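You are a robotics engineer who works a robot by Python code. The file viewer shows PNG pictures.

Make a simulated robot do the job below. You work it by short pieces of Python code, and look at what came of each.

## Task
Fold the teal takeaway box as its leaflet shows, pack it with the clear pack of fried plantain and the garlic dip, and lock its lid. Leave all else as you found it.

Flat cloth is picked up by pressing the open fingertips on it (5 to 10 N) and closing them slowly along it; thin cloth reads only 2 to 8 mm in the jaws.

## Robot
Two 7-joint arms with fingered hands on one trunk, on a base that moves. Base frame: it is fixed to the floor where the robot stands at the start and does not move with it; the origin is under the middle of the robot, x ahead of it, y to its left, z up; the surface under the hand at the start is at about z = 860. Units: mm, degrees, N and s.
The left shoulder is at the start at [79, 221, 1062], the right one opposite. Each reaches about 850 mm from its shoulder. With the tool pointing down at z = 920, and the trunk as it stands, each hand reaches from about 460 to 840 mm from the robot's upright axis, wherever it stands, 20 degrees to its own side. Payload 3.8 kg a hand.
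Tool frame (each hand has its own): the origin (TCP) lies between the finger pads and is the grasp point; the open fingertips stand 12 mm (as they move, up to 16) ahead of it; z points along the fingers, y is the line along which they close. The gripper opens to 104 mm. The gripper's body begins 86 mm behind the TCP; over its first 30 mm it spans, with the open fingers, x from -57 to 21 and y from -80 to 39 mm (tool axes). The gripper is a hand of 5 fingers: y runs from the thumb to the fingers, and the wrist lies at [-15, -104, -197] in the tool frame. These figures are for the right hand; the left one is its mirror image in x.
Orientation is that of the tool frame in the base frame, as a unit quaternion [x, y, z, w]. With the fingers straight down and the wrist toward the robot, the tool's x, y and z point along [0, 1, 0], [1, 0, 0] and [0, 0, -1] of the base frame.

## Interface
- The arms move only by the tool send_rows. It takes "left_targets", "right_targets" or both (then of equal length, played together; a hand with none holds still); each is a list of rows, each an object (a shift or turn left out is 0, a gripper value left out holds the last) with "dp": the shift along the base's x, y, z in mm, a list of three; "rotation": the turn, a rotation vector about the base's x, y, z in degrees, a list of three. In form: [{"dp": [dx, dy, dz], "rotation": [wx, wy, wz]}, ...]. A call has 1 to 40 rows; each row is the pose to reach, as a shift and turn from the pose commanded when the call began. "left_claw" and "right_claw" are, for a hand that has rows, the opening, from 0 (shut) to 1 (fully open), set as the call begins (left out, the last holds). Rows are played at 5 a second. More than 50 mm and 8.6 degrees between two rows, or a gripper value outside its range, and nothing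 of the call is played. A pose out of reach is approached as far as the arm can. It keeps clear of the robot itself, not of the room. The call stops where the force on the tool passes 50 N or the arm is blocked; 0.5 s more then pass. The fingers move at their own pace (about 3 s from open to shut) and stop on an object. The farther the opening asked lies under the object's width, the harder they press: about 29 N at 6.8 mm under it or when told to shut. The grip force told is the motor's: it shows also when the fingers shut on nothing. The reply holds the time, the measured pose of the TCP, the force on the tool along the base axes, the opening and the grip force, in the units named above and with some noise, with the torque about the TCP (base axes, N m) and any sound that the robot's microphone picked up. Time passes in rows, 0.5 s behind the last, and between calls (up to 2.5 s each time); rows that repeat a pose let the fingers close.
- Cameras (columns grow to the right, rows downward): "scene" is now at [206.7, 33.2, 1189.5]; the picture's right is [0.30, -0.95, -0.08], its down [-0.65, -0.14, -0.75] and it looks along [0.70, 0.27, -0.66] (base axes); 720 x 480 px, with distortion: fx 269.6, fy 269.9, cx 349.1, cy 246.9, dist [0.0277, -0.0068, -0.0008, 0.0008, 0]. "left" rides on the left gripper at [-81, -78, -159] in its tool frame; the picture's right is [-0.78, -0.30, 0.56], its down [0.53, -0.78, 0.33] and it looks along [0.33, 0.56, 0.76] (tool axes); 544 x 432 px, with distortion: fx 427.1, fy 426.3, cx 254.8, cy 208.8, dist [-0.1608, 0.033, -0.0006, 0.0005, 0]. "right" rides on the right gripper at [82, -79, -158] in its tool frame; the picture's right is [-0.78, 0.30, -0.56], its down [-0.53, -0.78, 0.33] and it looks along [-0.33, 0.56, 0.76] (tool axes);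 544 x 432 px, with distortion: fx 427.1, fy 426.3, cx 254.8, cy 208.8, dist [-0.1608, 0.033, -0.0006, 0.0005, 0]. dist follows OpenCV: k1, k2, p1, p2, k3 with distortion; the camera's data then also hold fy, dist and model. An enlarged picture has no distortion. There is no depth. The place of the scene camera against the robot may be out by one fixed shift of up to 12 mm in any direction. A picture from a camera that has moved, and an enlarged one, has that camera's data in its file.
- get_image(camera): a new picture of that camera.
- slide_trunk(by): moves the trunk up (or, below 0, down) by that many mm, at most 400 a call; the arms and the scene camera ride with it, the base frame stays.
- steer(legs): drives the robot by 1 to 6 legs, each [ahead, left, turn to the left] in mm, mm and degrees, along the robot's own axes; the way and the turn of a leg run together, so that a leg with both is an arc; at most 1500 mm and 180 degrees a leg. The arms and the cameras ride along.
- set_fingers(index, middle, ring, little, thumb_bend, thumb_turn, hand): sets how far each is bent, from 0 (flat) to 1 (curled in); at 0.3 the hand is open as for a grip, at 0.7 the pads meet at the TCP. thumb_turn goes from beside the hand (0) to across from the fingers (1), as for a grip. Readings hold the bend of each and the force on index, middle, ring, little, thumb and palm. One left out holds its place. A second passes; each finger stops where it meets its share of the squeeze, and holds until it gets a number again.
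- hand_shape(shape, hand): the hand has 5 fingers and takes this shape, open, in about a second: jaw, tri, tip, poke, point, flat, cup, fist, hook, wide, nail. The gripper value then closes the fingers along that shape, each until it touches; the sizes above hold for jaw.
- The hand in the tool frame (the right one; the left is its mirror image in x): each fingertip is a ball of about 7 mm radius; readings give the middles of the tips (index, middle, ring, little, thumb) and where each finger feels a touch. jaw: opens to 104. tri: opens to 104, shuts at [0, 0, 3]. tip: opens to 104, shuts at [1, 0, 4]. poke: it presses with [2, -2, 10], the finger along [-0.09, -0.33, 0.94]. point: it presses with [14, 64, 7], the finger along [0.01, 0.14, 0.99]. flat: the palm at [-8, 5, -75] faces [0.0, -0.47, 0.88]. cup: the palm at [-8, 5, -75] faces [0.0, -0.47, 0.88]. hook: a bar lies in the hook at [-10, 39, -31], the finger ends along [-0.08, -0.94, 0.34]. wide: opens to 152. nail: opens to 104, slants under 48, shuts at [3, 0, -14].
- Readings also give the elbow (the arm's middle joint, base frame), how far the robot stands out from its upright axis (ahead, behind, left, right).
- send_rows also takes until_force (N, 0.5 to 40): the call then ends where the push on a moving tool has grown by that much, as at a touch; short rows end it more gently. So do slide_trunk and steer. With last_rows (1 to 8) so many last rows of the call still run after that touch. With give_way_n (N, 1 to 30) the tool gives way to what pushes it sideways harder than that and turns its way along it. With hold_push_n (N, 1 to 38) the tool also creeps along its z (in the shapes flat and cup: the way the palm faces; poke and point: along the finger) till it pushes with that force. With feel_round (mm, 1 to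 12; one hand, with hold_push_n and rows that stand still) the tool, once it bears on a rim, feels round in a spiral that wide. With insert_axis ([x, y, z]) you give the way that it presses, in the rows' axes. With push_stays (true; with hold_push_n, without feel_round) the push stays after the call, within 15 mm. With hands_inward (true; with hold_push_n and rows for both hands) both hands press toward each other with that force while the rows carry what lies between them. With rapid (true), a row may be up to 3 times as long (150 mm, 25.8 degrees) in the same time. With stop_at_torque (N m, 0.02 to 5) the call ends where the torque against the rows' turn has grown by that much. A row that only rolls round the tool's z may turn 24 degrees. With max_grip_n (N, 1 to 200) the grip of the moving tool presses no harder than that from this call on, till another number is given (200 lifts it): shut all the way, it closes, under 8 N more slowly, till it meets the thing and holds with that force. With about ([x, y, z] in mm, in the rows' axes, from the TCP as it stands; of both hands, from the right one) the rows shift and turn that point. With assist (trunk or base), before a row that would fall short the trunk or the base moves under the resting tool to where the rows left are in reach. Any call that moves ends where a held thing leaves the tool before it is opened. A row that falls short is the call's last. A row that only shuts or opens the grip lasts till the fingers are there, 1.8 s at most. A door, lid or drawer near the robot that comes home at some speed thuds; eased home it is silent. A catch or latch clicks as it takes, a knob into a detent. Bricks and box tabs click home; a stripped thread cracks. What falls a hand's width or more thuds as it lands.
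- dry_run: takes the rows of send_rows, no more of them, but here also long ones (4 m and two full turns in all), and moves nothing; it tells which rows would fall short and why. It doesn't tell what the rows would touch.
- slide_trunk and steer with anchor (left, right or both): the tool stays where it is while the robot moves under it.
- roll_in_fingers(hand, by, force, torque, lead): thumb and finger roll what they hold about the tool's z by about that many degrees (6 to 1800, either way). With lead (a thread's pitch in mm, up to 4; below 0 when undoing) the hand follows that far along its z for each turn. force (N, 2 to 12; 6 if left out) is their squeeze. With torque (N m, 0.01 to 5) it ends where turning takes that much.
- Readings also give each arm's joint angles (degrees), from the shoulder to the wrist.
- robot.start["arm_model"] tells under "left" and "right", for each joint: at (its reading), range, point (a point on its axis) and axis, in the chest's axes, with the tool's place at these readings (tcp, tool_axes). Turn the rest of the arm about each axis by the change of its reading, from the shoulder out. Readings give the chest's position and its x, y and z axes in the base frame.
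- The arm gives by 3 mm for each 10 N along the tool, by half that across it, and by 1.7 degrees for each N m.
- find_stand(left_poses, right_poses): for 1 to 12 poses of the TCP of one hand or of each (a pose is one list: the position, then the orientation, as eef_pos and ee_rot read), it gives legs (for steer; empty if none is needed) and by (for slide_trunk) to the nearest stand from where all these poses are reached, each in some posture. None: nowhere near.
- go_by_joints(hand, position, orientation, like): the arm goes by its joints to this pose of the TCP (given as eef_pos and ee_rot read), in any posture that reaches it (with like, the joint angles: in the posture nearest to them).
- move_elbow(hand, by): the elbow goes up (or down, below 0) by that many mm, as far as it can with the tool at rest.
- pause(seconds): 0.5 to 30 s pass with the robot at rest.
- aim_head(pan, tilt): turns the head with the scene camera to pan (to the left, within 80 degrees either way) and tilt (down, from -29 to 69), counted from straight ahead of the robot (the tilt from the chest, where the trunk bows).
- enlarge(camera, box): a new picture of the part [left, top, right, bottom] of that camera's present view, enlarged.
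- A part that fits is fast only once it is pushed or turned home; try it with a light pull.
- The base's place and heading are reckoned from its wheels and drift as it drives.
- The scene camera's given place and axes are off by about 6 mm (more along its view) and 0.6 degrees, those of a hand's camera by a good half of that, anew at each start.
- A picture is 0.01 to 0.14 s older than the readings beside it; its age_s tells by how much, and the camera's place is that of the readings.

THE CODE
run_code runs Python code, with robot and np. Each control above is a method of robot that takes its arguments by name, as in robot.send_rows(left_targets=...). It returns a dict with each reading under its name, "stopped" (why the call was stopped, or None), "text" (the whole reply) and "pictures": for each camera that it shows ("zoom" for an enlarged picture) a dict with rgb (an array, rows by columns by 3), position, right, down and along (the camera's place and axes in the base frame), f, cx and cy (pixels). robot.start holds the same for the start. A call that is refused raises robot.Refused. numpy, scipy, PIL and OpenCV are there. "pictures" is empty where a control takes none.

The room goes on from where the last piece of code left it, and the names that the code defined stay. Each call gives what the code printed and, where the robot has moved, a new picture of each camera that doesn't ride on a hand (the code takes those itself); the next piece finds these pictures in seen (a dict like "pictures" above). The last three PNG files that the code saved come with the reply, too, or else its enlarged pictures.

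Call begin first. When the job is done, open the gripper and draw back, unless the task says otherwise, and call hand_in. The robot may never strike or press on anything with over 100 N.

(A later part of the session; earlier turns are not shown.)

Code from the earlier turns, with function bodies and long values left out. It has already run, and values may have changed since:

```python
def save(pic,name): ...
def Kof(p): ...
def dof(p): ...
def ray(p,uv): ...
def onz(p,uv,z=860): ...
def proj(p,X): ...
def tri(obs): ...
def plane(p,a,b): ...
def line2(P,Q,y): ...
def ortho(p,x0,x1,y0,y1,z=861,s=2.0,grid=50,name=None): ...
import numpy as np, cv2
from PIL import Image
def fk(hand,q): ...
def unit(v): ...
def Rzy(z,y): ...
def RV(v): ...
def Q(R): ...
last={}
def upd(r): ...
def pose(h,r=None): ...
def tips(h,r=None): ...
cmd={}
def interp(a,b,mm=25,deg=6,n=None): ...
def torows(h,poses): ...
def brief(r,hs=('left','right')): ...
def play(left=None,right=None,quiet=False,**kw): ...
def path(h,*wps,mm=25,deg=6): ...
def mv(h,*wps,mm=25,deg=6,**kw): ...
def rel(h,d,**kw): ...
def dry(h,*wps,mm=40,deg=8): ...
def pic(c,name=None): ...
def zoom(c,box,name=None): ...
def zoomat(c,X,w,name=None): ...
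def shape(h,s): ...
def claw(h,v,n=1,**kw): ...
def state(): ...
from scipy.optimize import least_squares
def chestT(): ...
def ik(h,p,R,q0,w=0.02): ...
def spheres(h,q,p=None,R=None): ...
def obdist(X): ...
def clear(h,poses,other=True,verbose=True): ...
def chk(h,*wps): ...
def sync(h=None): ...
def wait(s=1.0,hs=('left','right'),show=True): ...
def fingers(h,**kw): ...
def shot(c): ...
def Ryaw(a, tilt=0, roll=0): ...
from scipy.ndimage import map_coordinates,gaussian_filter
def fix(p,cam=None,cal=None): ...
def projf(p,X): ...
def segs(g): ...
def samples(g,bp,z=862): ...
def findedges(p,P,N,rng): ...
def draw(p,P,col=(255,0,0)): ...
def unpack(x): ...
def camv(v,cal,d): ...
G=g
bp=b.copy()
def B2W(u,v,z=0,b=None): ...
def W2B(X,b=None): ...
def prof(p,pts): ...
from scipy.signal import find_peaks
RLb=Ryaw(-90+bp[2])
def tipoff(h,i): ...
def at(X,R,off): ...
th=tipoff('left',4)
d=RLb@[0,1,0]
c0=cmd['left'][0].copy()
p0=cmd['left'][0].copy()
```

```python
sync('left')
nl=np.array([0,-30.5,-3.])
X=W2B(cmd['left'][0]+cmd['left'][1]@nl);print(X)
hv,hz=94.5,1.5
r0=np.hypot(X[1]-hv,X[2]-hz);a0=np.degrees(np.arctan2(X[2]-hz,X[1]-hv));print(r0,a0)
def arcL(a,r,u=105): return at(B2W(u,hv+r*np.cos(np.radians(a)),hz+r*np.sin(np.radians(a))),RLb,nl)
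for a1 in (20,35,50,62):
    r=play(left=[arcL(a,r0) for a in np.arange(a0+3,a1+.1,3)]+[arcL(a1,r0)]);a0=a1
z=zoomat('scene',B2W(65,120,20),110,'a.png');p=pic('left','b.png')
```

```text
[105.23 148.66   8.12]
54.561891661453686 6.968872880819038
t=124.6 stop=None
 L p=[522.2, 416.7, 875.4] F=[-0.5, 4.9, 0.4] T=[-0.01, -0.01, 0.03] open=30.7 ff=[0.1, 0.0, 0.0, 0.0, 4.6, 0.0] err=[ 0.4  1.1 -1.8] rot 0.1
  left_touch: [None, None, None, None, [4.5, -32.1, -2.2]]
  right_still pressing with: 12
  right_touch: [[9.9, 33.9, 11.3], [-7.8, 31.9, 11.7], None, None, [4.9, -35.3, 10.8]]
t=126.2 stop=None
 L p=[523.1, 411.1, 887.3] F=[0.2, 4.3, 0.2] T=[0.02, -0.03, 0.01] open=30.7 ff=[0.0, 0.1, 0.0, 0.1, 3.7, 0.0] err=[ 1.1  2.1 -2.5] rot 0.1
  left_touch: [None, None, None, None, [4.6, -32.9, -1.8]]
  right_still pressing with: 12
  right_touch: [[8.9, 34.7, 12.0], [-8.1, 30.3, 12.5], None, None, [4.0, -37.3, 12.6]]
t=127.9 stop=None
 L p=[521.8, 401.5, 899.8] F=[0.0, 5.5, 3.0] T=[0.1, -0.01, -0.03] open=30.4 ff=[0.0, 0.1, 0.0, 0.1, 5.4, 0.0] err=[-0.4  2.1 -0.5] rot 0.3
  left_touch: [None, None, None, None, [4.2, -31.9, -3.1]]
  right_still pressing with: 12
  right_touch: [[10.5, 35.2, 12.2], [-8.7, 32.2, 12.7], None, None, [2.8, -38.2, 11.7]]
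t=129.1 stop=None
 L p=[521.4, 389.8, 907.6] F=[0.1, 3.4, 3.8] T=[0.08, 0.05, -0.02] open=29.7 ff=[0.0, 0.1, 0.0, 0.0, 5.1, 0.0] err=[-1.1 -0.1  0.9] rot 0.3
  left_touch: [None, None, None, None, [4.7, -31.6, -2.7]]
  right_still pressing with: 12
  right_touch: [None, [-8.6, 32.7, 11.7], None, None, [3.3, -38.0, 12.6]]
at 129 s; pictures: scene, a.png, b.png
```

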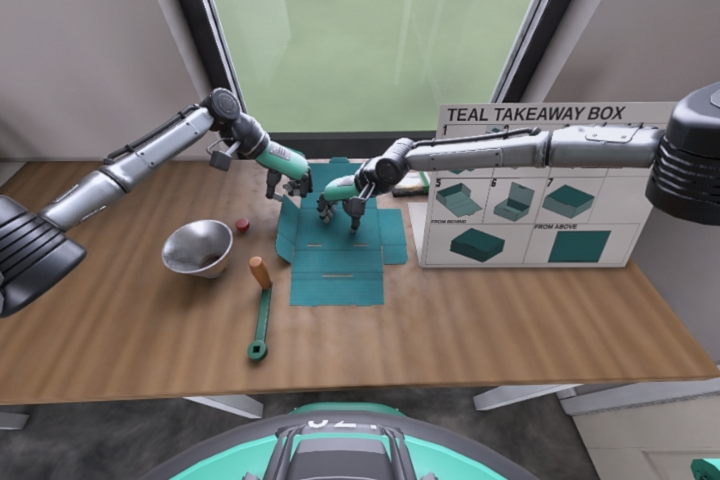

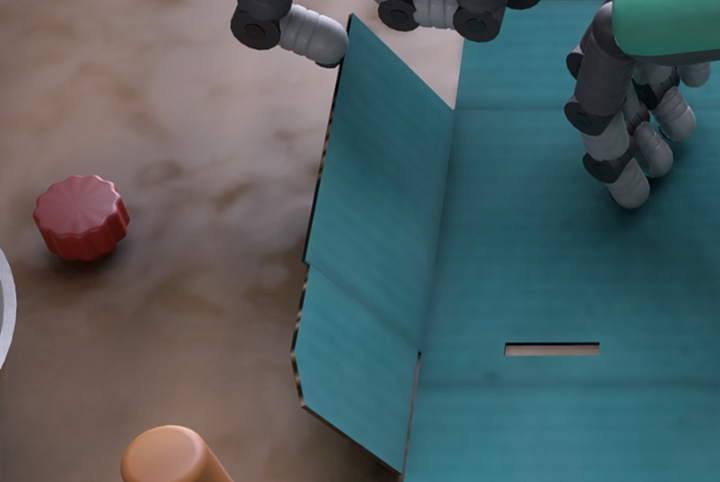

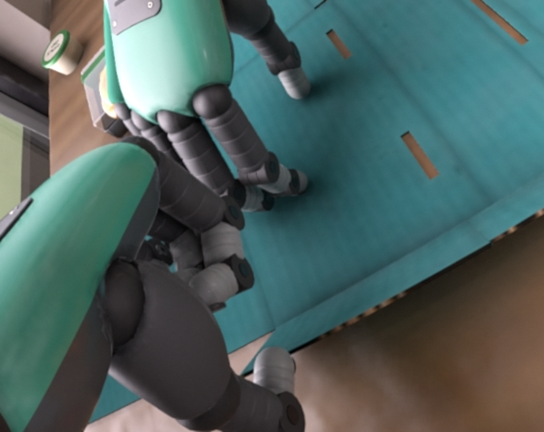

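```python
play(left=[arcL(61,r0+2),arcL(58,r0+4),arcL(54,r0+5),arcL(48,r0+7),arcL(42,r0+12),arcL(40,r0+22),arcL(45,r0+35)])
lib6=r'''
ANG=dict(sL=0,sR=0,eL=0,eR=0,f=0,st=0,inn=0,b=0,lid=0,tab=0)
UB,UL,UT=127.5,188.3,307.0
UF,US,UI=-57.2,-73.2,-128.7
VS=96.0;UE=13.0;TH=2.0
def hinge(pt,ax,a):
    R=RV(np.array(ax,float)*a);M=np.eye(4);M[:3,:3]=R;pt=np.array(pt,float);M[:3,3]=pt-R@pt;return M
HZ=1.0
def panels(A):
    T={'base':np.eye(4)}
    for s,k in((1,'L'),(-1,'R')):
        T['s'+k]=hinge([0,s*VS,HZ],[s,0,0],A['s'+k]);T['e'+k]=T['s'+k]@hinge([UE,0,HZ],[0,1,0],A['e'+k])
    T['f']=hinge([0,0,HZ],[0,1,0],A['f']);T['st']=T['f']@hinge([UF,0,HZ],[0,1,0],A['st']);T['inn']=T['st']@hinge([US,0,HZ],[0,1,0],A['inn'])
    T['b']=hinge([UB,0,HZ],[0,-1,0],A['b']);T['lid']=T['b']@hinge([UL,0,HZ],[0,-1,0],A['lid']);T['tab']=T['lid']@hinge([UT,0,HZ],[0,-1,0],A['tab'])
    return T
def rect(u0,u1,v0,v1): return [(u0,v0),(u1,v0),(u1,v1),(u0,v1)]
POLY={'base':[rect(0,UB,-VS,VS),rect(11.7,17.2,36,68),rect(11.7,17.2,-36,-68)],'f':[rect(UF,0,-96,96)],'st':[rect(US,UF,-93.7,93.7),rect(-61.8,-66.5,-31.4,31.4)],
 'inn':[[(US,93.5),(UI,90.7),(UI,66),(UI-2,64),(UI-2,40),(UI,38),(UI,-38),(UI-2,-40),(UI-2,-64),(UI,-66),(UI,-90.7),(US,-93.5)]],
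 'b':[rect(UB,UL,-95.7,95.7)],'lid':[rect(UL,UT,-95.7,95.7)],'tab':[[(UT,29.5),(UT+10,29.5),(333.5,20.5),(333.5,-20.5),(UT+10,-29.5),(UT,-29.5)]]}
for s,k in((1,'L'),(-1,'R')):
    POLY['s'+k]=[rect(UE,126.3,s*VS,s*153.9)];POLY['e'+k]=[[(UE,s*99),(-36.8,s*99),(-36.8,s*143),(-24,s*151.4),(UE,s*151.4)]]
def P2W(panel,u,v,w=1.0,A=None,b=None):
    X=panels(A or ANG)[panel]@np.array([u,v,w,1.]);return B2W(*X[:3],b=b)
def overlay(p,A=None,b=None,name=None,w=1.0,only=None,scale=1):
    im=np.asarray(p['rgb']).astype(np.uint8).copy()
    if scale!=1: im=cv2.resize(im,None,fx=scale,fy=scale,interpolation=cv2.INTER_CUBIC)
    T=panels(A or ANG)
    for k,ps in POLY.items():
        if only and k not in only: continue
        for poly in ps:
            pts=[]
            for a,c in zip(poly,poly[1:]+poly[:1]):
                n=max(1,int(np.hypot(a[0]-c[0],a[1]-c[1])/4))
                pts+=[B2W(*(T[k]@np.array([a[0]+(c[0]-a[0])*i/n,a[1]+(c[1]-a[1])*i/n,w,1]))[:3],b=b) for i in range(n)]
            pts=np.array(pts);ok=((pts-p['position'])@p['along'])>30
            d=pts-p['position'];ok&=np.hypot(d@p['right'],d@p['down'])<1.6*(d@p['along'])
            for u,v in (projf(p,pts[ok])+.5)*scale-.5:
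                if abs(u)<4000 and abs(v)<4000: cv2.circle(im,(int(round(u*16)),int(round(v*16))),14,(255,40,40),-1,cv2.LINE_AA,4)
    if name: Image.fromarray(im).save(name)
    return im
def look(c,X=None,w=None,name=None):
    p=fix(pic(c),c)
    if X is not None:
        u,v=projf(p,np.array(X,float))[0];H,W=p['rgb'].shape[:2];h=w*H/W
        l=min(max(u-w/2,0),W-w);t=min(max(v-h/2,0),H-h)
        p=fix(zoom(c,[l,t,l+w,t+h]),c)
    if name: save(p,name)
    return p
def fitpts(obs,free,A=None,b=None,verbose=True):
    # obs: (pic,(px,py),panel,(u,v,w)); free: names of angles, 'pose'
    A=dict(A or ANG);b=np.array(bp if b is None else b,float);ks=[k for k in free if k!='pose'];pz='pose' in free
    def un(x):
        AA=dict(A);AA.update(zip(ks,x));return AA,(x[len(ks):] if pz else b)
    def f(x):
        AA,bb=un(x);return np.concatenate([projf(p,P2W(k,*X,A=AA,b=bb))[0]-uv for p,uv,k,X in obs])
    s=least_squares(f,np.r_[[A[k] for k in ks],b if pz else []]);AA,bb=un(s.x)
    if verbose: print({k:round(float(AA[k]),1) for k in ks},bb,'res',np.round(s.fun,1))
    return AA,np.array(bb)
def fitpose(ps,b=None,A=None,rngs=(8,4,2)):
    # pose from the outline of the panels that still lie flat
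    b=np.array(bp if b is None else b,float);A=A or ANG
    P0,_=samples(G,np.zeros(3));u,v=P0[:,0],P0[:,1]
    ok=np.ones(len(u),bool)
    if A['sL']: ok&=~((v>97)&(u>-38)&(u<128))
    if A['sR']: ok&=~((v<-97)&(u>-38)&(u<128))
    if A['f'] or A['st'] or A['inn']: ok&=~((u<0)&(abs(v)<97))
    if A['b'] or A['lid']: ok&=u<127
    if A['tab']: ok&=u<310
    for rng in rngs:
        P,N=samples(G,b);E=[[e for e in findedges(p,P,N,rng) if ok[e[0]]] for p in ps]
        def f(x):
            P,_=samples(G,x);return np.concatenate([((projf(p,P[[e[0] for e in ee]])-np.array([e[1] for e in ee]))*np.array([e[2] for e in ee])).sum(1) for p,ee in zip(ps,E) if ee])
        s=least_squares(f,b,loss='soft_l1',f_scale=.5);b=s.x
    print('pose',b,'n',len(s.fun),'med %.2f'%np.median(abs(s.fun)));return b
'''
open('lib6.py','w').write(lib6);exec(lib6)
z=look('scene',B2W(85,20,20),220);ANG['sL']=40
bp=fitpose([z]);overlay(z,name='a.png');p=look('left');overlay(p,name='b.png')
```

```text
t=131.4 stop=None
 L p=[520.9, 427.7, 921.1] F=[0.1, 0.1, 0.6] T=[0.0, -0.02, 0.01] open=29.0 ff=[0.0, 0.0, 0.0, 0.0, 0.0, 0.0] err=[-0.6  0.1 -0.7] rot 0.1
  right_still pressing with: 12
  right_touch: [None, [-8.9, 31.6, 12.2], None, None, [3.7, -38.5, 12.5]]
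pose [418.98 294.28   0.94] n 128 med 0.04
at 131 s; pictures: scene, a.png, b.png
```

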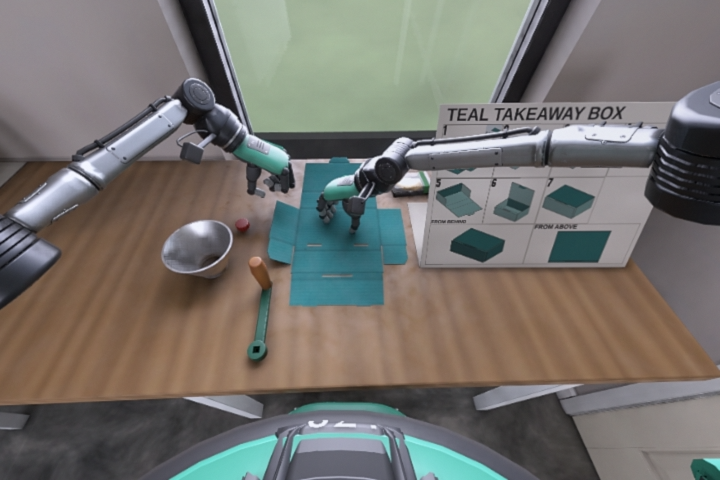

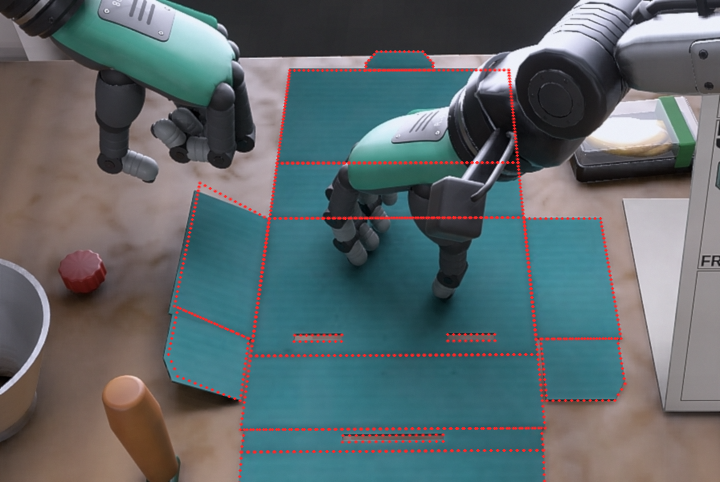

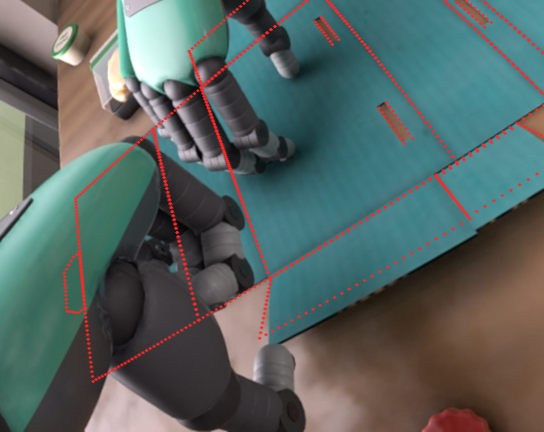

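```python
lib7=r'''
def path(h,*wps,mm=25,deg=6):
    sync(h);out=[];a=cmd[h]
    for w in wps:
        if isinstance(w,tuple) and len(w)==2: b=(np.array(w[0],float),w[1])
        else: b=(np.array(w,float),a[1])
        out+=interp(a,b,mm,deg);a=b
    return out
_play=play
def play(left=None,right=None,quiet=False,**kw):
    if left: sync('left')
    if right: sync('right')
    return _play(left=left,right=right,quiet=quiet,**kw)
def rel(h,d,**kw):
    sync(h);return mv(h,cmd[h][0]+np.array(d,float),**kw)
def hold(h,N=12,n=6,**kw):
    sync(h);return play(**{h:[cmd[h]]*n},hold_push_n=N,push_stays=True,**kw)
def edgepts(panel,A,b=None,w=1.0,skiphinge=True):
    T=panels(A)[panel];poly=POLY[panel][0];pts=[];tg=[]
    for a,c in zip(poly,poly[1:]+poly[:1]):
        L=np.hypot(a[0]-c[0],a[1]-c[1]);n=int(L/4)
        for i in range(1,n):
            q=np.array([a[0]+(c[0]-a[0])*i/n,a[1]+(c[1]-a[1])*i/n,w,1]);X=B2W(*(T@q)[:3],b=b)
            pts.append(X);tg.append(B2W(*(T@(q+[(c[0]-a[0])/L,(c[1]-a[1])/L,0,0]))[:3],b=b)-X)
    return np.array(pts),np.array(tg)
def scan(ps,key,rng,pans=None,A=None,step=1.0,top=3):
    A=dict(A or ANG);pans=pans or [key];gs=[]
    for p in ps:
        im=np.asarray(p['rgb']).astype(float);T=np.stack([(im[...,1]+im[...,2])/2-im[...,0],im.mean(2)*.7],-1)
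        gs.append([[gaussian_filter(T[...,c],1.5,order=o) for o in((0,1),(1,0))] for c in(0,1)])
    aa=np.arange(rng[0],rng[1]+.01,step);sc=[]
    for a in aa:
        A[key]=a;s=0
        for k in pans:
            P,Tg=edgepts(k,A)
            for p,g in zip(ps,gs):
                uv=projf(p,P);t=projf(p,P+Tg)-uv;t/=np.linalg.norm(t,axis=1)[:,None]+1e-9
                e=sum(abs(map_coordinates(gx,uv.T[::-1],order=1)*t[:,1]-map_coordinates(gy,uv.T[::-1],order=1)*t[:,0]) for gx,gy in g)
                s+=np.sqrt(e).sum()
        sc.append(s)
    sc=np.array(sc);pk=find_peaks(np.r_[0,sc,0])[0]-1;pk=pk[np.argsort(-sc[pk])][:top]
    print(key,[(float(aa[i]),round(float(sc[i]-np.median(sc)))) for i in pk]);return float(aa[pk[0]])
def BY(a,tilt=0,roll=0): return Ryaw(a+bp[2],tilt,roll)
'''
open('lib7.py','w').write(lib7);exec(lib7)
ANG['sL']=scan([z,p],'sL',(10,60),['sL','eL'])
rel('right',[0,0,25],mm=8,quiet=True)
w=[(B2W(55,-40,35),BY(20))]
chk('right',*w)
mv('right',*w,quiet=True);mv('right',B2W(55,-40,15),mm=8,quiet=True);hold('right',12)
RLb=BY(-90);th=tipoff('left',4)
def ballL(a,r,u=55,off=9.0):
    ar=np.radians(a);return at(B2W(u,VS+r*np.cos(ar)+off*np.sin(ar),HZ+r*np.sin(ar)-off*np.cos(ar)),RLb,th)
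clear('left',[ballL(a,48) for a in range(30,126,8)])
```

```text
sL [(32.0, 323), (60.0, -79), (49.0, -84)]
right ik err 0.0 q [  88.   32. -108.  101.   45.  -51.   68.] board:32(j6@0) other:61(knuck@0)
  dry: every row is in reach
t=137.4 stop=None
 R p=[475.7, 255.2, 874.2] F=[0.6, -2.0, 14.2] T=[-0.1, 0.22, -0.01] open=52.4 ff=[0.1, 3.6, 0.1, 0.1, 9.5, 0.0] err=[0.1 0.3 7.4] rot 0.4
  left_mean force: [0.07, -0.24, -0.08]
  right_mean force: [0.31, -1.03, 10.24]
  right_still pressing with: 12
  right_touch: [None, [-9.1, 31.3, 12.4], None, None, [3.8, -38.9, 12.5]]
left ik err 0.0 q [ 57.  33. -60.  79.  89. -69. -56.] table:56(knuck@0) crank:61(cam@0) bowl:52(cam@0) cap:46(thumb@0) other:14(knuck@11)
at 137 s; pictures: scene
```

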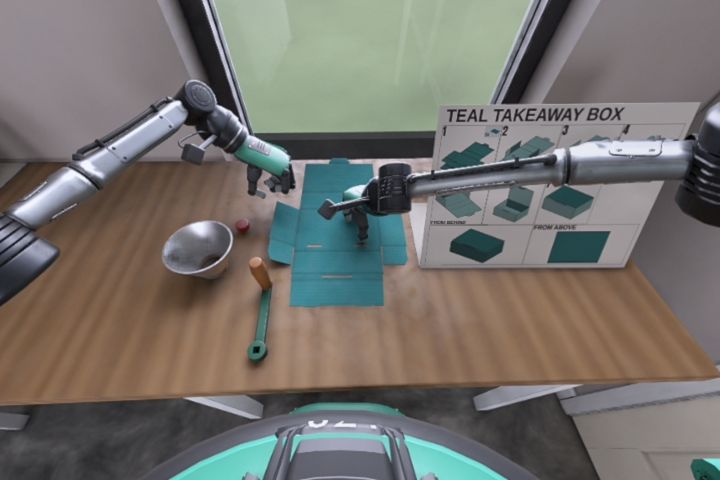

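```python
U=88
mv('left',at(B2W(U,166,55),RLb,th),at(B2W(U,166,20),RLb,th),at(B2W(U,150,17),RLb,th),mm=12,quiet=True)
play(left=[ballL(a,50,U) for a in range(30,91,5)])
play(left=[ballL(a,50,U) for a in range(95,116,5)])
z1=look('scene',B2W(85,40,20),200);p1=look('left');ANG['sL']=scan([z1,p1],'sL',(80,140),['sL','eL'])
play(left=[ballL(a,50,U) for a in range(108,59,-8)])
z=look('scene',B2W(85,40,20),200);p=look('left');bp=fitpose([z,p]);ANG['sL']=scan([z,p],'sL',(50,120),['sL','eL'])
save(z1,'a.png');overlay(z,name='b.png');overlay(p,name='c.png')
```

```text
t=142.3 stop=None
 L p=[506.8, 366.7, 900.3] F=[-0.3, 0.5, -1.0] T=[-0.02, 0.01, 0.02] open=29.6 ff=[0.0, 0.0, 0.0, 0.0, 1.1, 0.0] err=[ 0.8 -0.2  0.7] rot 0.3
  left_touch: [None, None, None, None, [-0.6, -27.9, -12.3]]
  right_still pressing with: 12
  right_touch: [None, [-8.0, 31.6, 12.3], None, None, [4.0, -37.1, 12.3]]
t=143.7 stop=None
 L p=[506.3, 344.5, 898.7] F=[-0.1, 1.6, 1.6] T=[0.01, 0.0, -0.02] open=29.1 ff=[0.0, 0.0, 0.0, 0.0, 1.2, 0.0] err=[-0.1 -0.4 -0. ] rot 0.3
  left_touch: [None, None, None, None, [3.3, -29.3, -5.1]]
  right_still pressing with: 12
  right_touch: [None, [-10.9, 32.3, 12.2], None, None, [3.6, -38.0, 12.1]]
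sL [(103.0, 184), (113.0, 169), (81.0, 38)]
t=145.6 stop=None
 L p=[506.1, 390.7, 888.1] F=[-0.2, -0.1, 0.4] T=[0.0, -0.02, -0.01] open=28.8 ff=[0.0, 0.0, 0.0, 0.1, 0.1, 0.0] err=[ 0.5 -0.  -0.3] rot 0.3
  right_still pressing with: 12
  right_touch: [None, [-10.4, 33.6, 11.9], None, None, [3.5, -37.6, 11.6]]
pose [418.87 294.16   0.92] n 129 med 0.23
sL [(73.0, 258), (68.0, 113), (64.0, 30)]
at 146 s; pictures: scene, a.png, b.png, c.png
```

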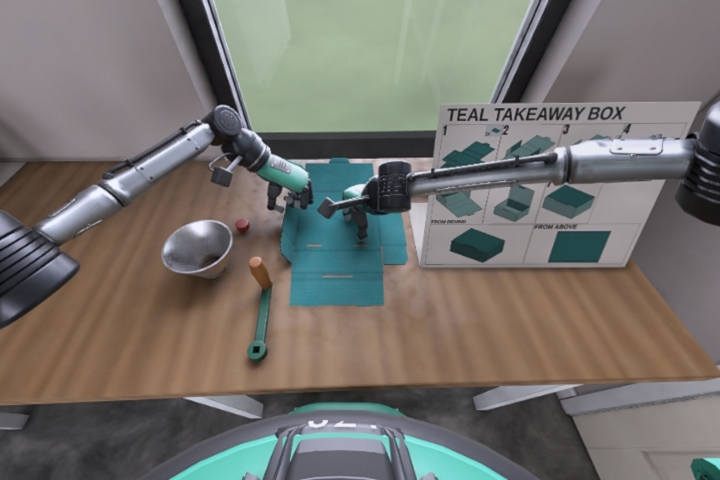

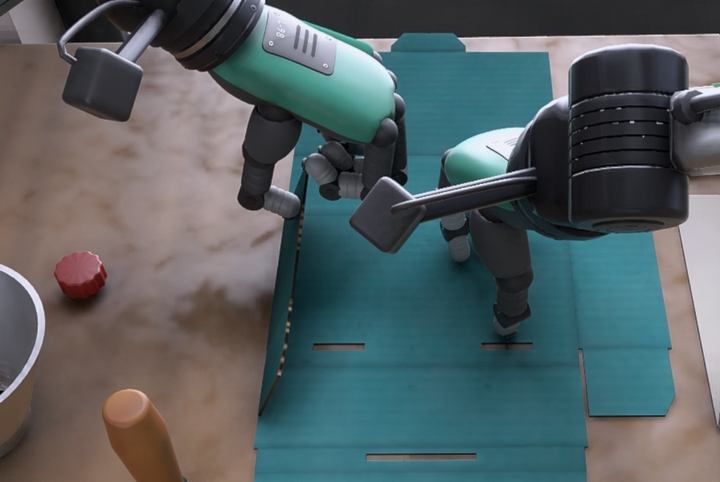

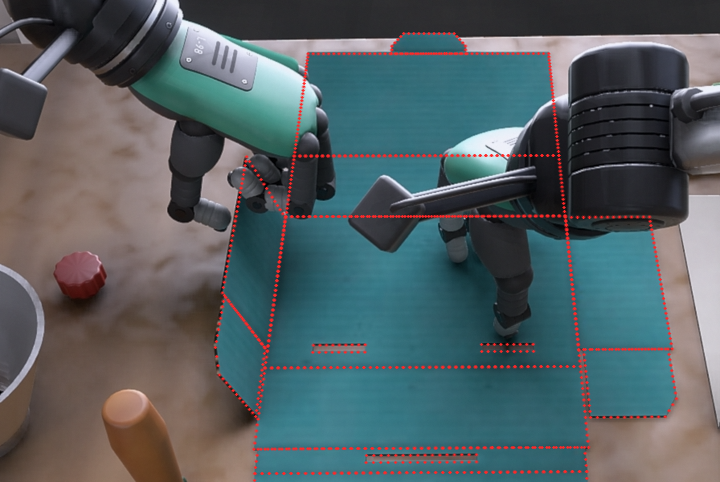

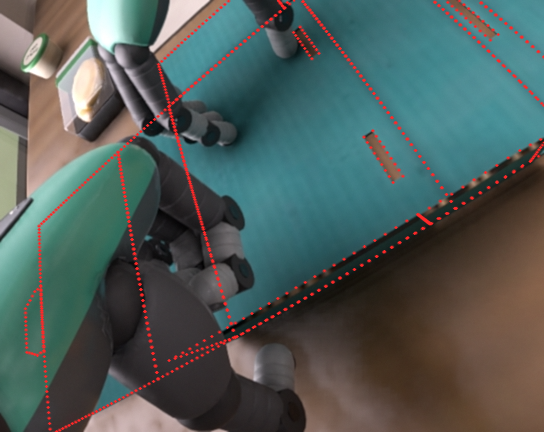

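```python
wait(10,show=False)
z=look('scene',B2W(85,40,20),200);p=look('left');scan([z,p],'sL',(60,90),['sL','eL'],step=.5)
def ballL(a,r,u=88,off=9.0,tilt=None):
    t=np.clip((a-80)*.4,0,20) if tilt is None else tilt
    ar=np.radians(a);return at(B2W(u,VS+r*np.cos(ar)+off*np.sin(ar),HZ+r*np.sin(ar)-off*np.cos(ar)),BY(-90,t),th)
ps=[ballL(a,50) for a in range(65,134,4)]
b=clear('left',ps)
if b['other'][0]>5:
    play(left=ps+[ps[-1]]*5)
    z1=look('scene',B2W(85,40,20),200);p1=look('left');ANG['sL']=scan([z1,p1],'sL',(110,150),['sL','eL']);overlay(z1,name='a.png')
    play(left=[ballL(a,50) for a in range(125,70,-6)])
    z=look('scene',B2W(85,40,20),200);p=look('left');bp=fitpose([z,p]);ANG['sL']=scan([z,p],'sL',(70,110),['sL','eL'])
    overlay(z,name='b.png');overlay(p,name='c.png')
```

```text
sL [(73.0, 235), (71.5, 179), (68.0, 94)]
left ik err 0.0 q [ 52.  27. -49.  64. 104. -69. -76.] bowl:63(cam@17) other:30(knuck@17)
t=160.7 stop=None
 L p=[507.2, 327.4, 902.7] F=[-0.6, 1.2, 1.1] T=[0.03, -0.01, 0.03] open=28.8 ff=[0.0, 0.1, 0.0, 0.0, 1.3, 0.1] err=[ 0.7 -1.  -1.9] rot 0.1
  left_mean force: [-0.04, 1.04, 0.92]
  left_touch: [None, None, None, None, [3.6, -29.4, -2.8]]
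  right_mean force: [0.76, -1.08, 12.68]
  right_still pressing with: 12
  right_touch: [None, [-10.0, 31.3, 13.0], None, None, [4.6, -37.6, 12.1]]
sL [(135.0, 121), (137.0, 111), (111.0, -4)]
t=163.2 stop=None
 L p=[505.1, 382.1, 892.8] F=[-0.1, -0.3, 0.4] T=[0.04, -0.01, -0.02] open=28.8 ff=[0.0, 0.0, 0.0, 0.1, 0.0, 0.0] err=[-0.6 -0.5 -1.1] rot 0.4
  right_still pressing with: 12
  right_touch: [None, [-9.3, 31.1, 11.7], None, None, [4.5, -38.5, 12.1]]
pose [418.75 294.18   0.91] n 124 med 0.21
sL [(96.0, 188), (71.0, 108), (103.0, 20)]
at 163 s; pictures: scene, a.png, b.png, c.png
```

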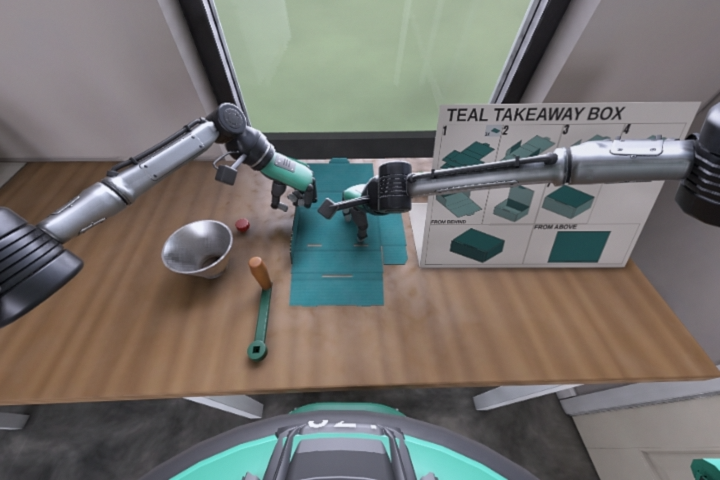

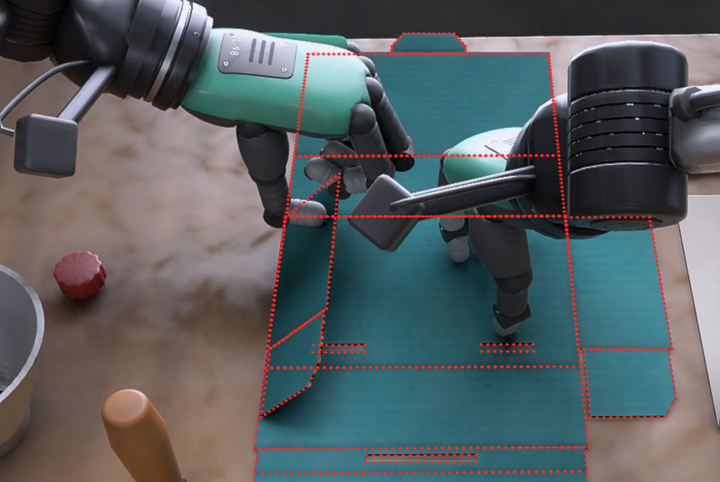

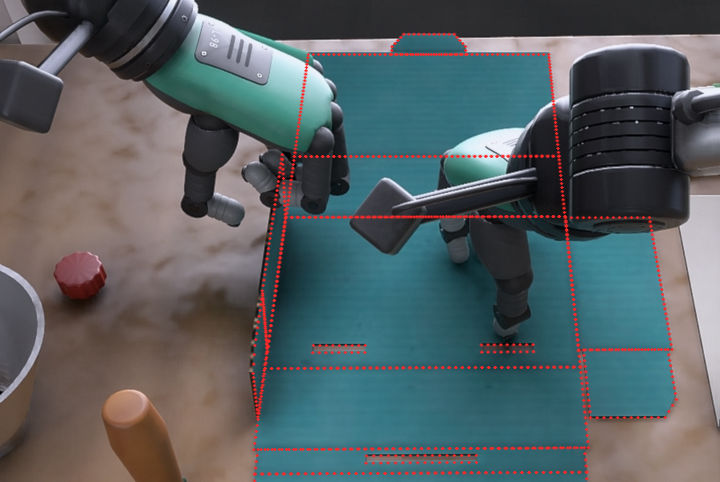

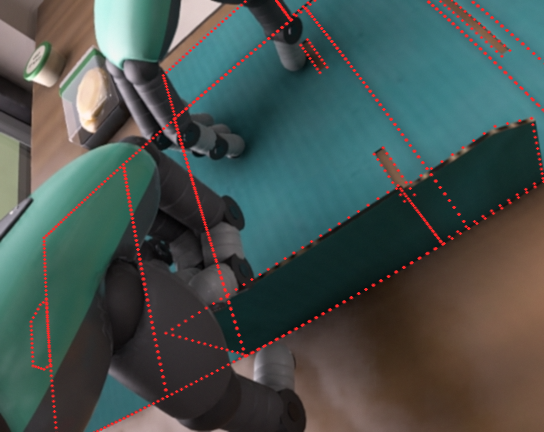

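```python
mv('left',at(B2W(88,140,110),BY(-90),th),mm=15,quiet=True)
shape('left','nail');claw('left',0.5,n=2,quiet=True);print(last['left_fingertips'],last['left_bend'])
for i in range(2): fingers('left',thumb_turn=0.0,thumb_bend=0.0);print(last['left_fingertips'],last['left_bend'])
z=look('scene',cmd['left'][0]+[0,0,20],170,'a.png');p=look('left',name='b.png')
z=look('scene',B2W(85,40,20),200);scan([z,p],'sL',(80,110),['sL','eL'])
```

```text
[[0.4, 33.2, -11.1], [8.8, -2.7, -46.8], [24.6, -7.2, -55.3], [35.7, -7.8, -62.5], [-0.5, -34.3, -12.1]] [0.57, 0.93, 0.95, 0.96, 0.38, 1.0]
[[0.4, 33.2, -11.1], [8.8, -2.7, -46.8], [24.6, -7.2, -55.3], [35.7, -7.8, -62.5], [-14.0, -72.2, -4.8]] [0.57, 0.93, 0.95, 0.96, 0.03, 0.93]
[[0.4, 33.2, -11.1], [8.8, -2.7, -46.8], [24.6, -7.2, -55.3], [35.7, -7.8, -62.5], [-65.2, -74.0, -26.0]] [0.57, 0.93, 0.95, 0.96, 0.03, 0.53]
sL [(96.0, 276), (103.0, 85), (80.0, -47)]
at 170 s; pictures: scene, a.png, b.png
```

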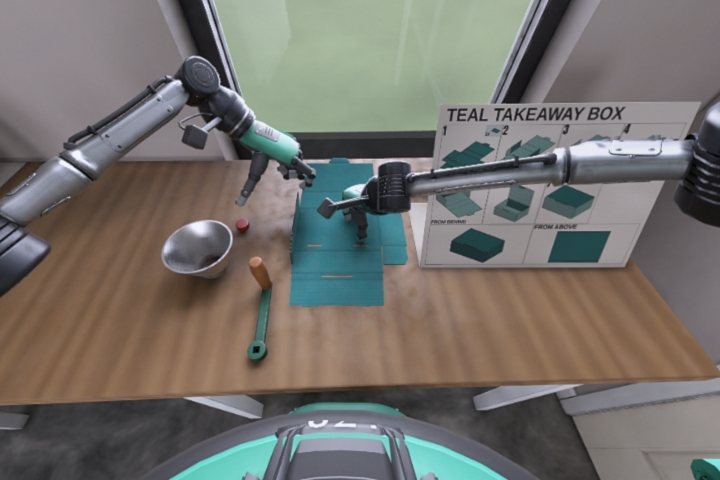

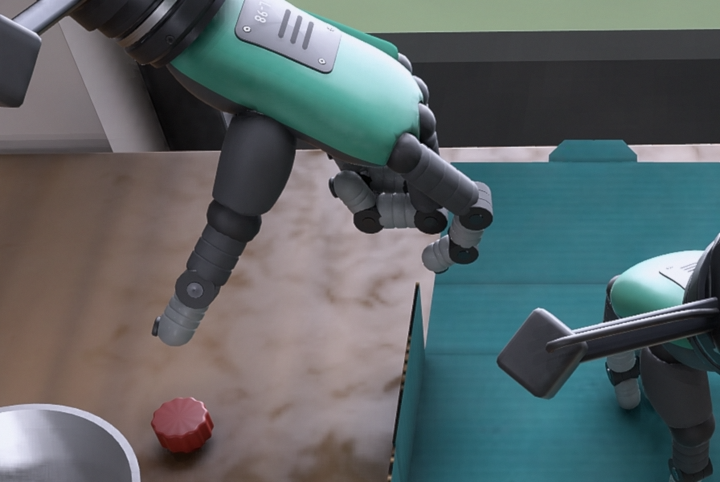

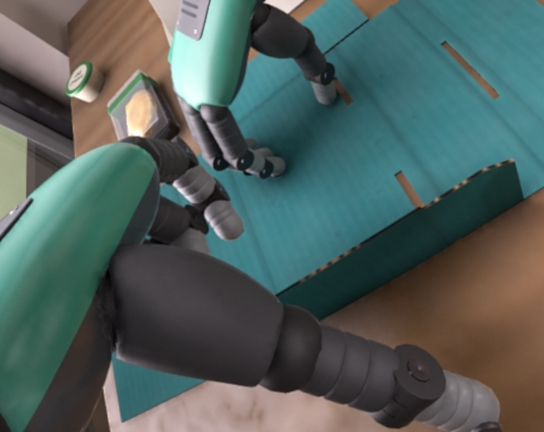

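```python
for tb in (0,0,0.3,0.5,0.5):
    fingers('left',thumb_turn=0.0,thumb_bend=tb);print(last['left_fingertips'][0],last['left_fingertips'][4],last['left_bend'])
z=look('scene',cmd['left'][0]+[0,0,20],170,'a.png');p=look('left',name='b.png')
```

```text
[0.4, 33.2, -11.1] [-104.1, -53.7, -75.6] [0.57, 0.93, 0.95, 0.96, 0.0, 0.11]
[0.4, 33.2, -11.1] [-108.4, -41.4, -86.7] [0.57, 0.93, 0.95, 0.96, 0.12, 0.01]
[0.4, 33.2, -11.1] [-108.0, -27.6, -80.9] [0.57, 0.93, 0.95, 0.96, 0.3, 0.01]
[0.4, 33.2, -11.1] [-100.0, -6.3, -71.2] [0.57, 0.93, 0.95, 0.96, 0.48, 0.07]
[0.4, 33.2, -11.1] [-102.3, -4.8, -73.3] [0.57, 0.93, 0.95, 0.96, 0.41, 0.11]
at 176 s; pictures: scene, a.png, b.png
```

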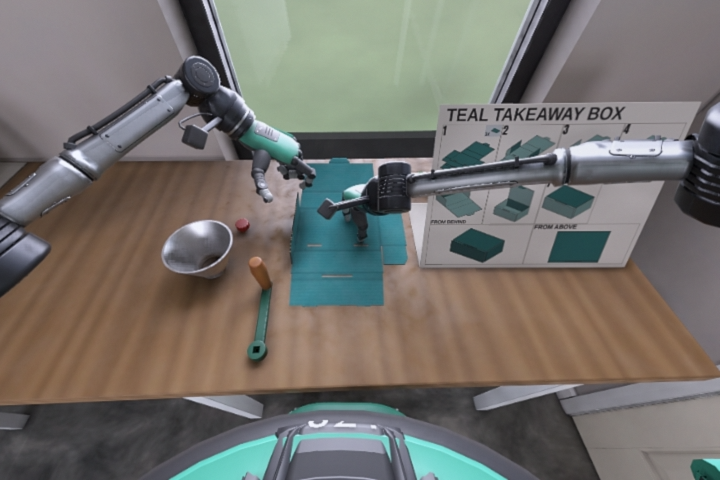

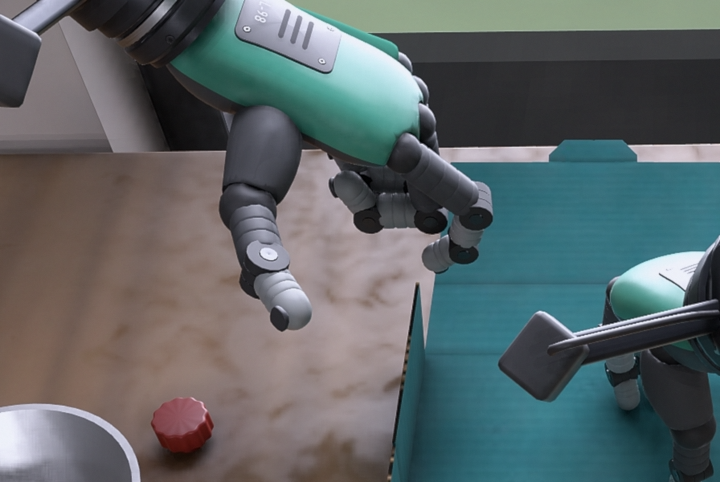

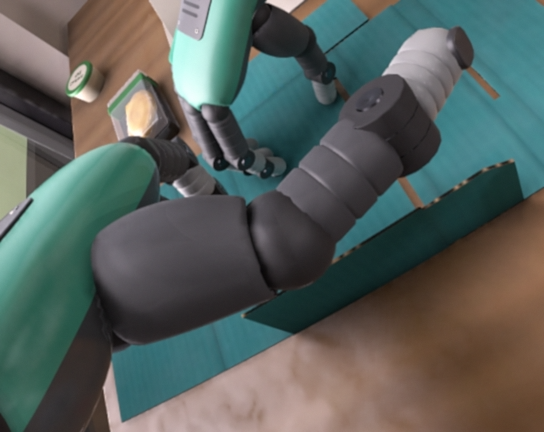

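```python
_sph=spheres
def spheres(h,q,p=None,R=None):
    S=_sph(h,q,p,R)
    if p is None: return S
    S=[s for s in S if s[0]!='thumb'];m=1 if h=='right' else -1
    t=np.array(last[h+'_fingertips'][4]);b0=np.array([5*m,-45,-105.])
    for f,r in((.25,20),(.5,16),(.75,13)): S.append(('thumb',p+R@(b0*(1-f)+t*f),r))
    return S
ix=tipoff('left',0)
def wallpt(s,a,r,u,off):
    ar=np.radians(a);return B2W(u,s*(VS+r*np.cos(ar)+off*np.sin(ar)),HZ+r*np.sin(ar)-off*np.cos(ar))
RLb=BY(-90)
def inL(a): return at(wallpt(1,a,50,88,-9),RLb,ix)
w=[at(B2W(88,72,100),RLb,ix),at(B2W(88,72,52),RLb,ix)]
ps=path('left',*w,mm=12)+[inL(a) for a in range(96,51,-4)]
b=clear('left',ps)
if min(v[0] for v in b.values())>8:
    play(left=ps+[ps[-1]]*4)
    z1=look('scene',B2W(85,40,20),200);p1=look('left');ANG['sL']=scan([z1,p1],'sL',(35,75),['sL','eL']);overlay(z1,name='a.png')
    play(left=[inL(a) for a in range(58,107,6)])
    z=look('scene',B2W(85,40,20),200);p=look('left');bp=fitpose([z,p]);ANG['sL']=scan([z,p],'sL',(70,110),['sL','eL'])
    overlay(z,name='b.png');overlay(p,name='c.png')
```

```text
left ik err 0.0 q [ 57.  37. -54.  68.  95. -76. -71.] bowl:38(thumb@16) other:68(knuck@4)
t=180.3 stop=None
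 L p=[504.2, 447.6, 894.3] F=[0.2, 0.4, 0.5] T=[0.0, -0.02, -0.02] open=110.0 ff=[0.2, 0.0, 0.0, 0.0, 0.0, 0.1] err=[ 0.3 -0.8 -0.5] rot 0.3
  left_mean force: [-0.1, 0.17, 0.35]
  right_mean force: [0.42, -0.06, 11.17]
  right_still pressing with: 12
  right_touch: [None, [-9.1, 31.8, 11.2], None, None, [4.0, -37.9, 12.0]]
sL [(56.0, 191), (71.0, 19), (75.0, 7)]
t=182.7 stop=None
 L p=[503.0, 403.1, 897.0] F=[-0.1, 0.1, -1.2] T=[-0.03, -0.02, 0.04] open=109.7 ff=[0.0, 0.0, 0.0, 0.1, 0.1, 0.1] err=[-1.7  0.8  1.5] rot 0.3
  right_still pressing with: 12
  right_touch: [None, [-8.1, 31.6, 11.9], None, None, [3.4, -38.5, 12.1]]
pose [418.88 294.34   0.91] n 132 med 0.23
sL [(70.0, 294), (103.0, 31), (84.0, 6)]
at 183 s; pictures: scene, a.png, b.png, c.png
```

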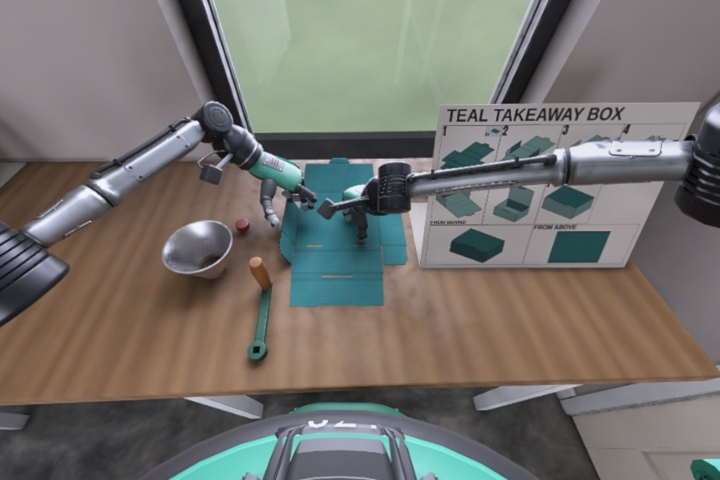

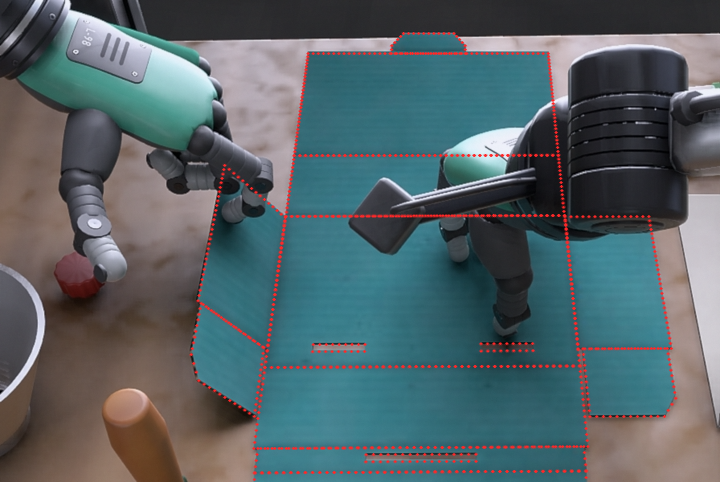

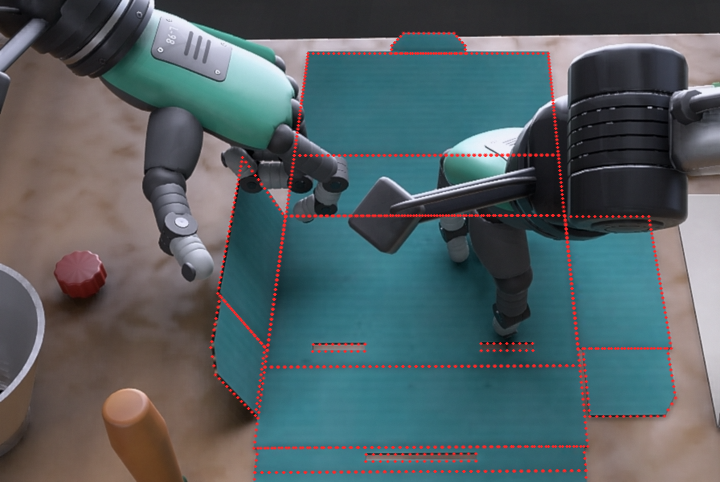

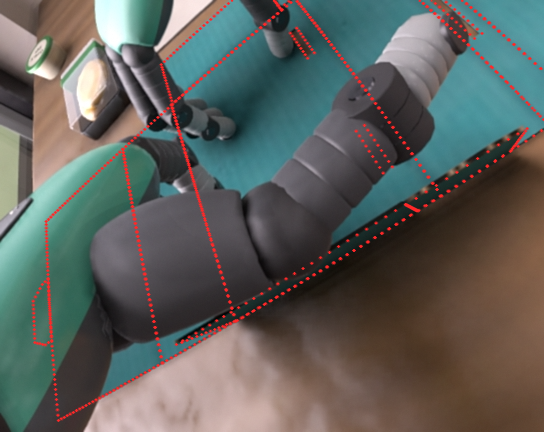

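```python
mv('left',at(B2W(88,75,130),RLb,ix),mm=15,quiet=True)
shape('left','nail');wait(1.5,show=False);claw('left',0.52,n=3,quiet=True);print(last['left_fingertips'],last['left_bend'])
rel('right',[0,0,25],mm=8,quiet=True)
w=[(B2W(-8,5,35),BY(10))]
chk('right',*w)
mv('right',*w,quiet=True,right_claw=0.6);wait(.5,show=False);mv('right',B2W(-8,5,16),mm=8,quiet=True);hold('right',20,n=8)
ix=tipoff('left',0);RLi=BY(-110,-6)
w=[at(B2W(88,40,130),RLi,ix),at(B2W(88,-166,80),RLi,ix),at(B2W(88,-166,20),RLi,ix)]
chk('left',*w,at(B2W(88,-166,9),RLi,ix))
clear('left',[at(wallpt(-1,a,52,88,9),RLi,ix) for a in range(0,131,10)])
print((np.array(last['left_fingertips'])-ix)@RLi.T)
```

```text
[[0.6, 33.9, -9.8], [8.8, -2.7, -46.8], [24.0, -6.4, -55.4], [36.6, -8.8, -61.0], [0.2, -35.1, -10.4]] [0.55, 0.93, 0.95, 0.96, 0.38, 1.0]
right ik err 0.0 q [  89.   24. -111.  109.   39.  -67.   92.] table:45(thumb@0)
  dry: every row is in reach
t=194.4 stop=None
 R p=[411.3, 299.5, 873.3] F=[-0.9, -2.1, 19.5] T=[0.0, 0.19, 0.02] open=63.0 ff=[5.6, 2.6, 0.0, 0.1, 10.7, 0.1] err=[ 0.4  1.4 10.3] rot 0.0
  left_mean force: [-0.27, 0.08, 0.13]
  right_mean force: [-0.59, -2.03, 16.97]
  right_still pressing with: 20
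  right_touch: [[9.0, 41.0, 11.6], [-10.1, 36.3, 12.2], None, None, [1.2, -43.0, 11.1]]
left ik err 15.2 q [ 73. -18. -65.  11.  87. -70. -89.] board:30(palm@8) table:28(thumb@11) other:7(fore0@11)
  dry: left hand would fall short: row 9, 10, 11, 12 (row 9: the arm is stretched; short by 18.0 mm and 0.0 degrees; the last pose is in reach with the trunk moved by -50.0 mm; with assist the robot looks for a place from which the rows are in reach)
left ik err 13.6 q [ 80. -15. -60.   2.  88. -84. -98.] board:60(knuck@5) table:11(thumb@0) other:-2(cam@0)
[[ 0.    0.    0.  ]
 [18.39 28.06 40.62]
 [33.66 25.71 49.56]
 [46.16 23.3  55.38]
 [22.05 64.92  7.81]]
at 194 s; pictures: scene
```

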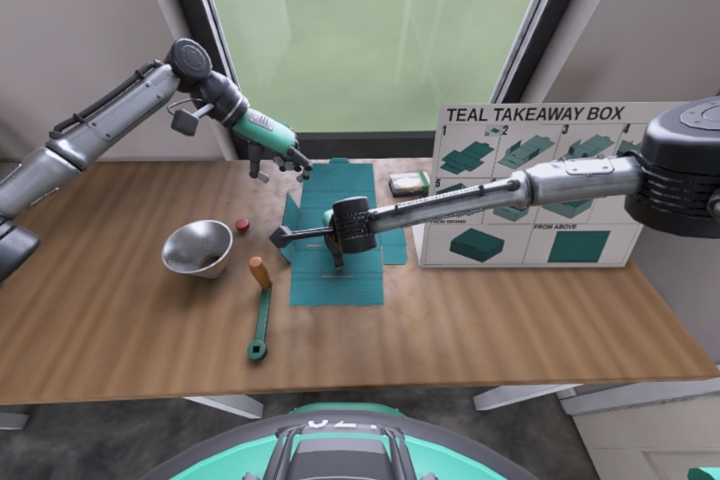

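```python
lib8=r'''
def chest_at(z,base=None):
    base=np.array(base if base is not None else last['robot x, y, heading'],float)
    zs=[1000,1073,1160,1240,1360];dx=np.interp(z,zs,[70,40,8,-15,-31]);pt=np.interp(z,zs,[20,14,7.6,3.2,.2])
    Rz=RV([0,0,base[2]]);return Rz@RV([0,pt,0]),np.r_[base[:2],0]+Rz@np.array([dx,0,z])
import contextlib
@contextlib.contextmanager
def fake(z,base=None):
    keep={k:last[k] for k in('chest axes','chest position')};C,c=chest_at(z,base)
    last['chest axes']=C.T.tolist();last['chest position']=c.tolist()
    try: yield
    finally: last.update(keep)
def sweep(h,poses,q=None):
    q=np.array(last[h+'_joint angles'] if q is None else q,float);S=[];em=0
    for p,R in poses:
        q,e=ik(h,p,R,q);em=max(em,e);S.append(spheres(h,q,np.array(p),R))
    return S,em,q
def gap(SA,SB):
    A=[s for S in SA for s in S];B=[s for S in SB for s in S]
    D=np.linalg.norm(np.array([a[1] for a in A])[:,None]-np.array([b[1] for b in B])[None],axis=2)-np.array([a[2] for a in A])[:,None]-np.array([b[2] for b in B])[None]
    i,j=np.unravel_index(D.argmin(),D.shape);return round(float(D[i,j])),A[i][0],B[j][0]
def obgap(SA,skip=('table',)):
    return min((round(float(d-r)),k,n) for S in SA for n,X,r in S for k,d in obdist(X).items() if k not in skip)
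'''
open('lib8.py','w').write(lib8);exec(lib8)
for cz in (1240,1170):
  with fake(cz):
    Rs={}
    for v,hd,tl in [(5,10,0),(0,10,25),(-30,0,25),(0,30,25),(30,30,25)]:
        R=BY(hd,tl);Rs[(v,hd,tl)]=sweep('right',[at(B2W(18,v,9),R,[-3,15,4])])
        print(cz,(v,hd,tl),round(Rs[(v,hd,tl)][1],1),obgap(Rs[(v,hd,tl)][0]),np.round(Rs[(v,hd,tl)][2]))
    for hd in (-85,-100):
        for u in (85,105):
            S,e,q=sweep('left',[at(wallpt(-1,a,52,u,9),BY(hd,-6),ix) for a in (130,90,45,0)])
            print('  L',hd,u,'err %.0f'%e,'q4',round(q[3]),obgap(S),[gap(S,v[0]) for v in Rs.values()])
```

```text
1240 (5, 10, 0) 0.0 (52, 'crank', 'cam') [  87.   23. -112.  105.   37.  -64.   91.]
1240 (0, 10, 25) 0.0 (50, 'crank', 'cam') [  79.   24. -119.  112.   -3.  -75.  112.]
1240 (-30, 0, 25) 0.0 (45, 'crank', 'cam') [  79.   23. -120.  112.    1.  -84.  116.]
1240 (0, 30, 25) 0.0 (81, 'board', 'palm2') [  78.   36. -116.  113.  -13.  -49.  101.]
1240 (30, 30, 25) 0.0 (80, 'crank', 'cam') [  78.   31. -116.  111.  -10.  -51.  102.]
  L -85 85 err 0 q4 48 (55, 'board', 'palm') [(-19, 'cam', 'palm2'), (5, 'cam', 'palm'), (0, 'cam', 'palm'), (-7, 'cam', 'palm'), (5, 'cam', 'palm')]
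  L -85 105 err 0 q4 37 (69, 'board', 'palm') [(-10, 'cam', 'palm'), (13, 'cam', 'knuck2'), (12, 'cam', 'knuck2'), (3, 'cam', 'palm'), (14, 'cam', 'palm')]
  L -100 85 err 0 q4 25 (59, 'board', 'knuck') [(-21, 'cam', 'palm'), (12, 'cam', 'knuck2'), (15, 'cam', 'knuck'), (6, 'cam', 'palm'), (9, 'cam', 'palm')]
  L -100 105 err 8 q4 11 (73, 'board', 'palm') [(-9, 'cam', 'palm'), (21, 'cam', 'knuck2'), (24, 'cam', 'knuck'), (14, 'cam', 'knuck2'), (18, 'cam', 'knuck2')]
1170 (5, 10, 0) 0.0 (52, 'crank', 'cam') [  96.   26. -105.  115.   44.  -72.   89.]
1170 (0, 10, 25) 0.0 (50, 'crank', 'cam') [  89.   28. -114.  124.    4.  -81.  106.]
1170 (-30, 0, 25) 0.0 (45, 'crank', 'cam') [  89.   27. -114.  124.    7.  -91.  111.]
1170 (0, 30, 25) 0.0 (81, 'board', 'palm2') [  88.   41. -113.  126.   -2.  -54.   94.]
1170 (30, 30, 25) 0.0 (80, 'crank', 'cam') [  88.   35. -113.  123.    0.  -57.   95.]
  L -85 85 err 0 q4 66 (36, 'bowl', 'elbow') [(-19, 'cam', 'palm2'), (5, 'cam', 'palm'), (0, 'cam', 'palm'), (-7, 'cam', 'palm'), (5, 'cam', 'palm')]
  L -85 105 err 0 q4 58 (40, 'crank', 'elbow') [(-10, 'cam', 'palm'), (13, 'cam', 'knuck2'), (12, 'cam', 'knuck2'), (3, 'cam', 'palm'), (14, 'cam', 'palm')]
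  L -100 85 err 0 q4 52 (39, 'crank', 'elbow') [(-21, 'cam', 'palm'), (12, 'cam', 'knuck2'), (15, 'cam', 'knuck'), (6, 'cam', 'palm'), (9, 'cam', 'palm')]
  L -100 105 err 0 q4 42 (46, 'crank', 'elbow') [(-9, 'cam', 'palm'), (21, 'cam', 'knuck2'), (24, 'cam', 'knuck'), (14, 'cam', 'knuck2'), (18, 'cam', 'knuck2')]
at 194 s; pictures: none, as the robot has not moved
```

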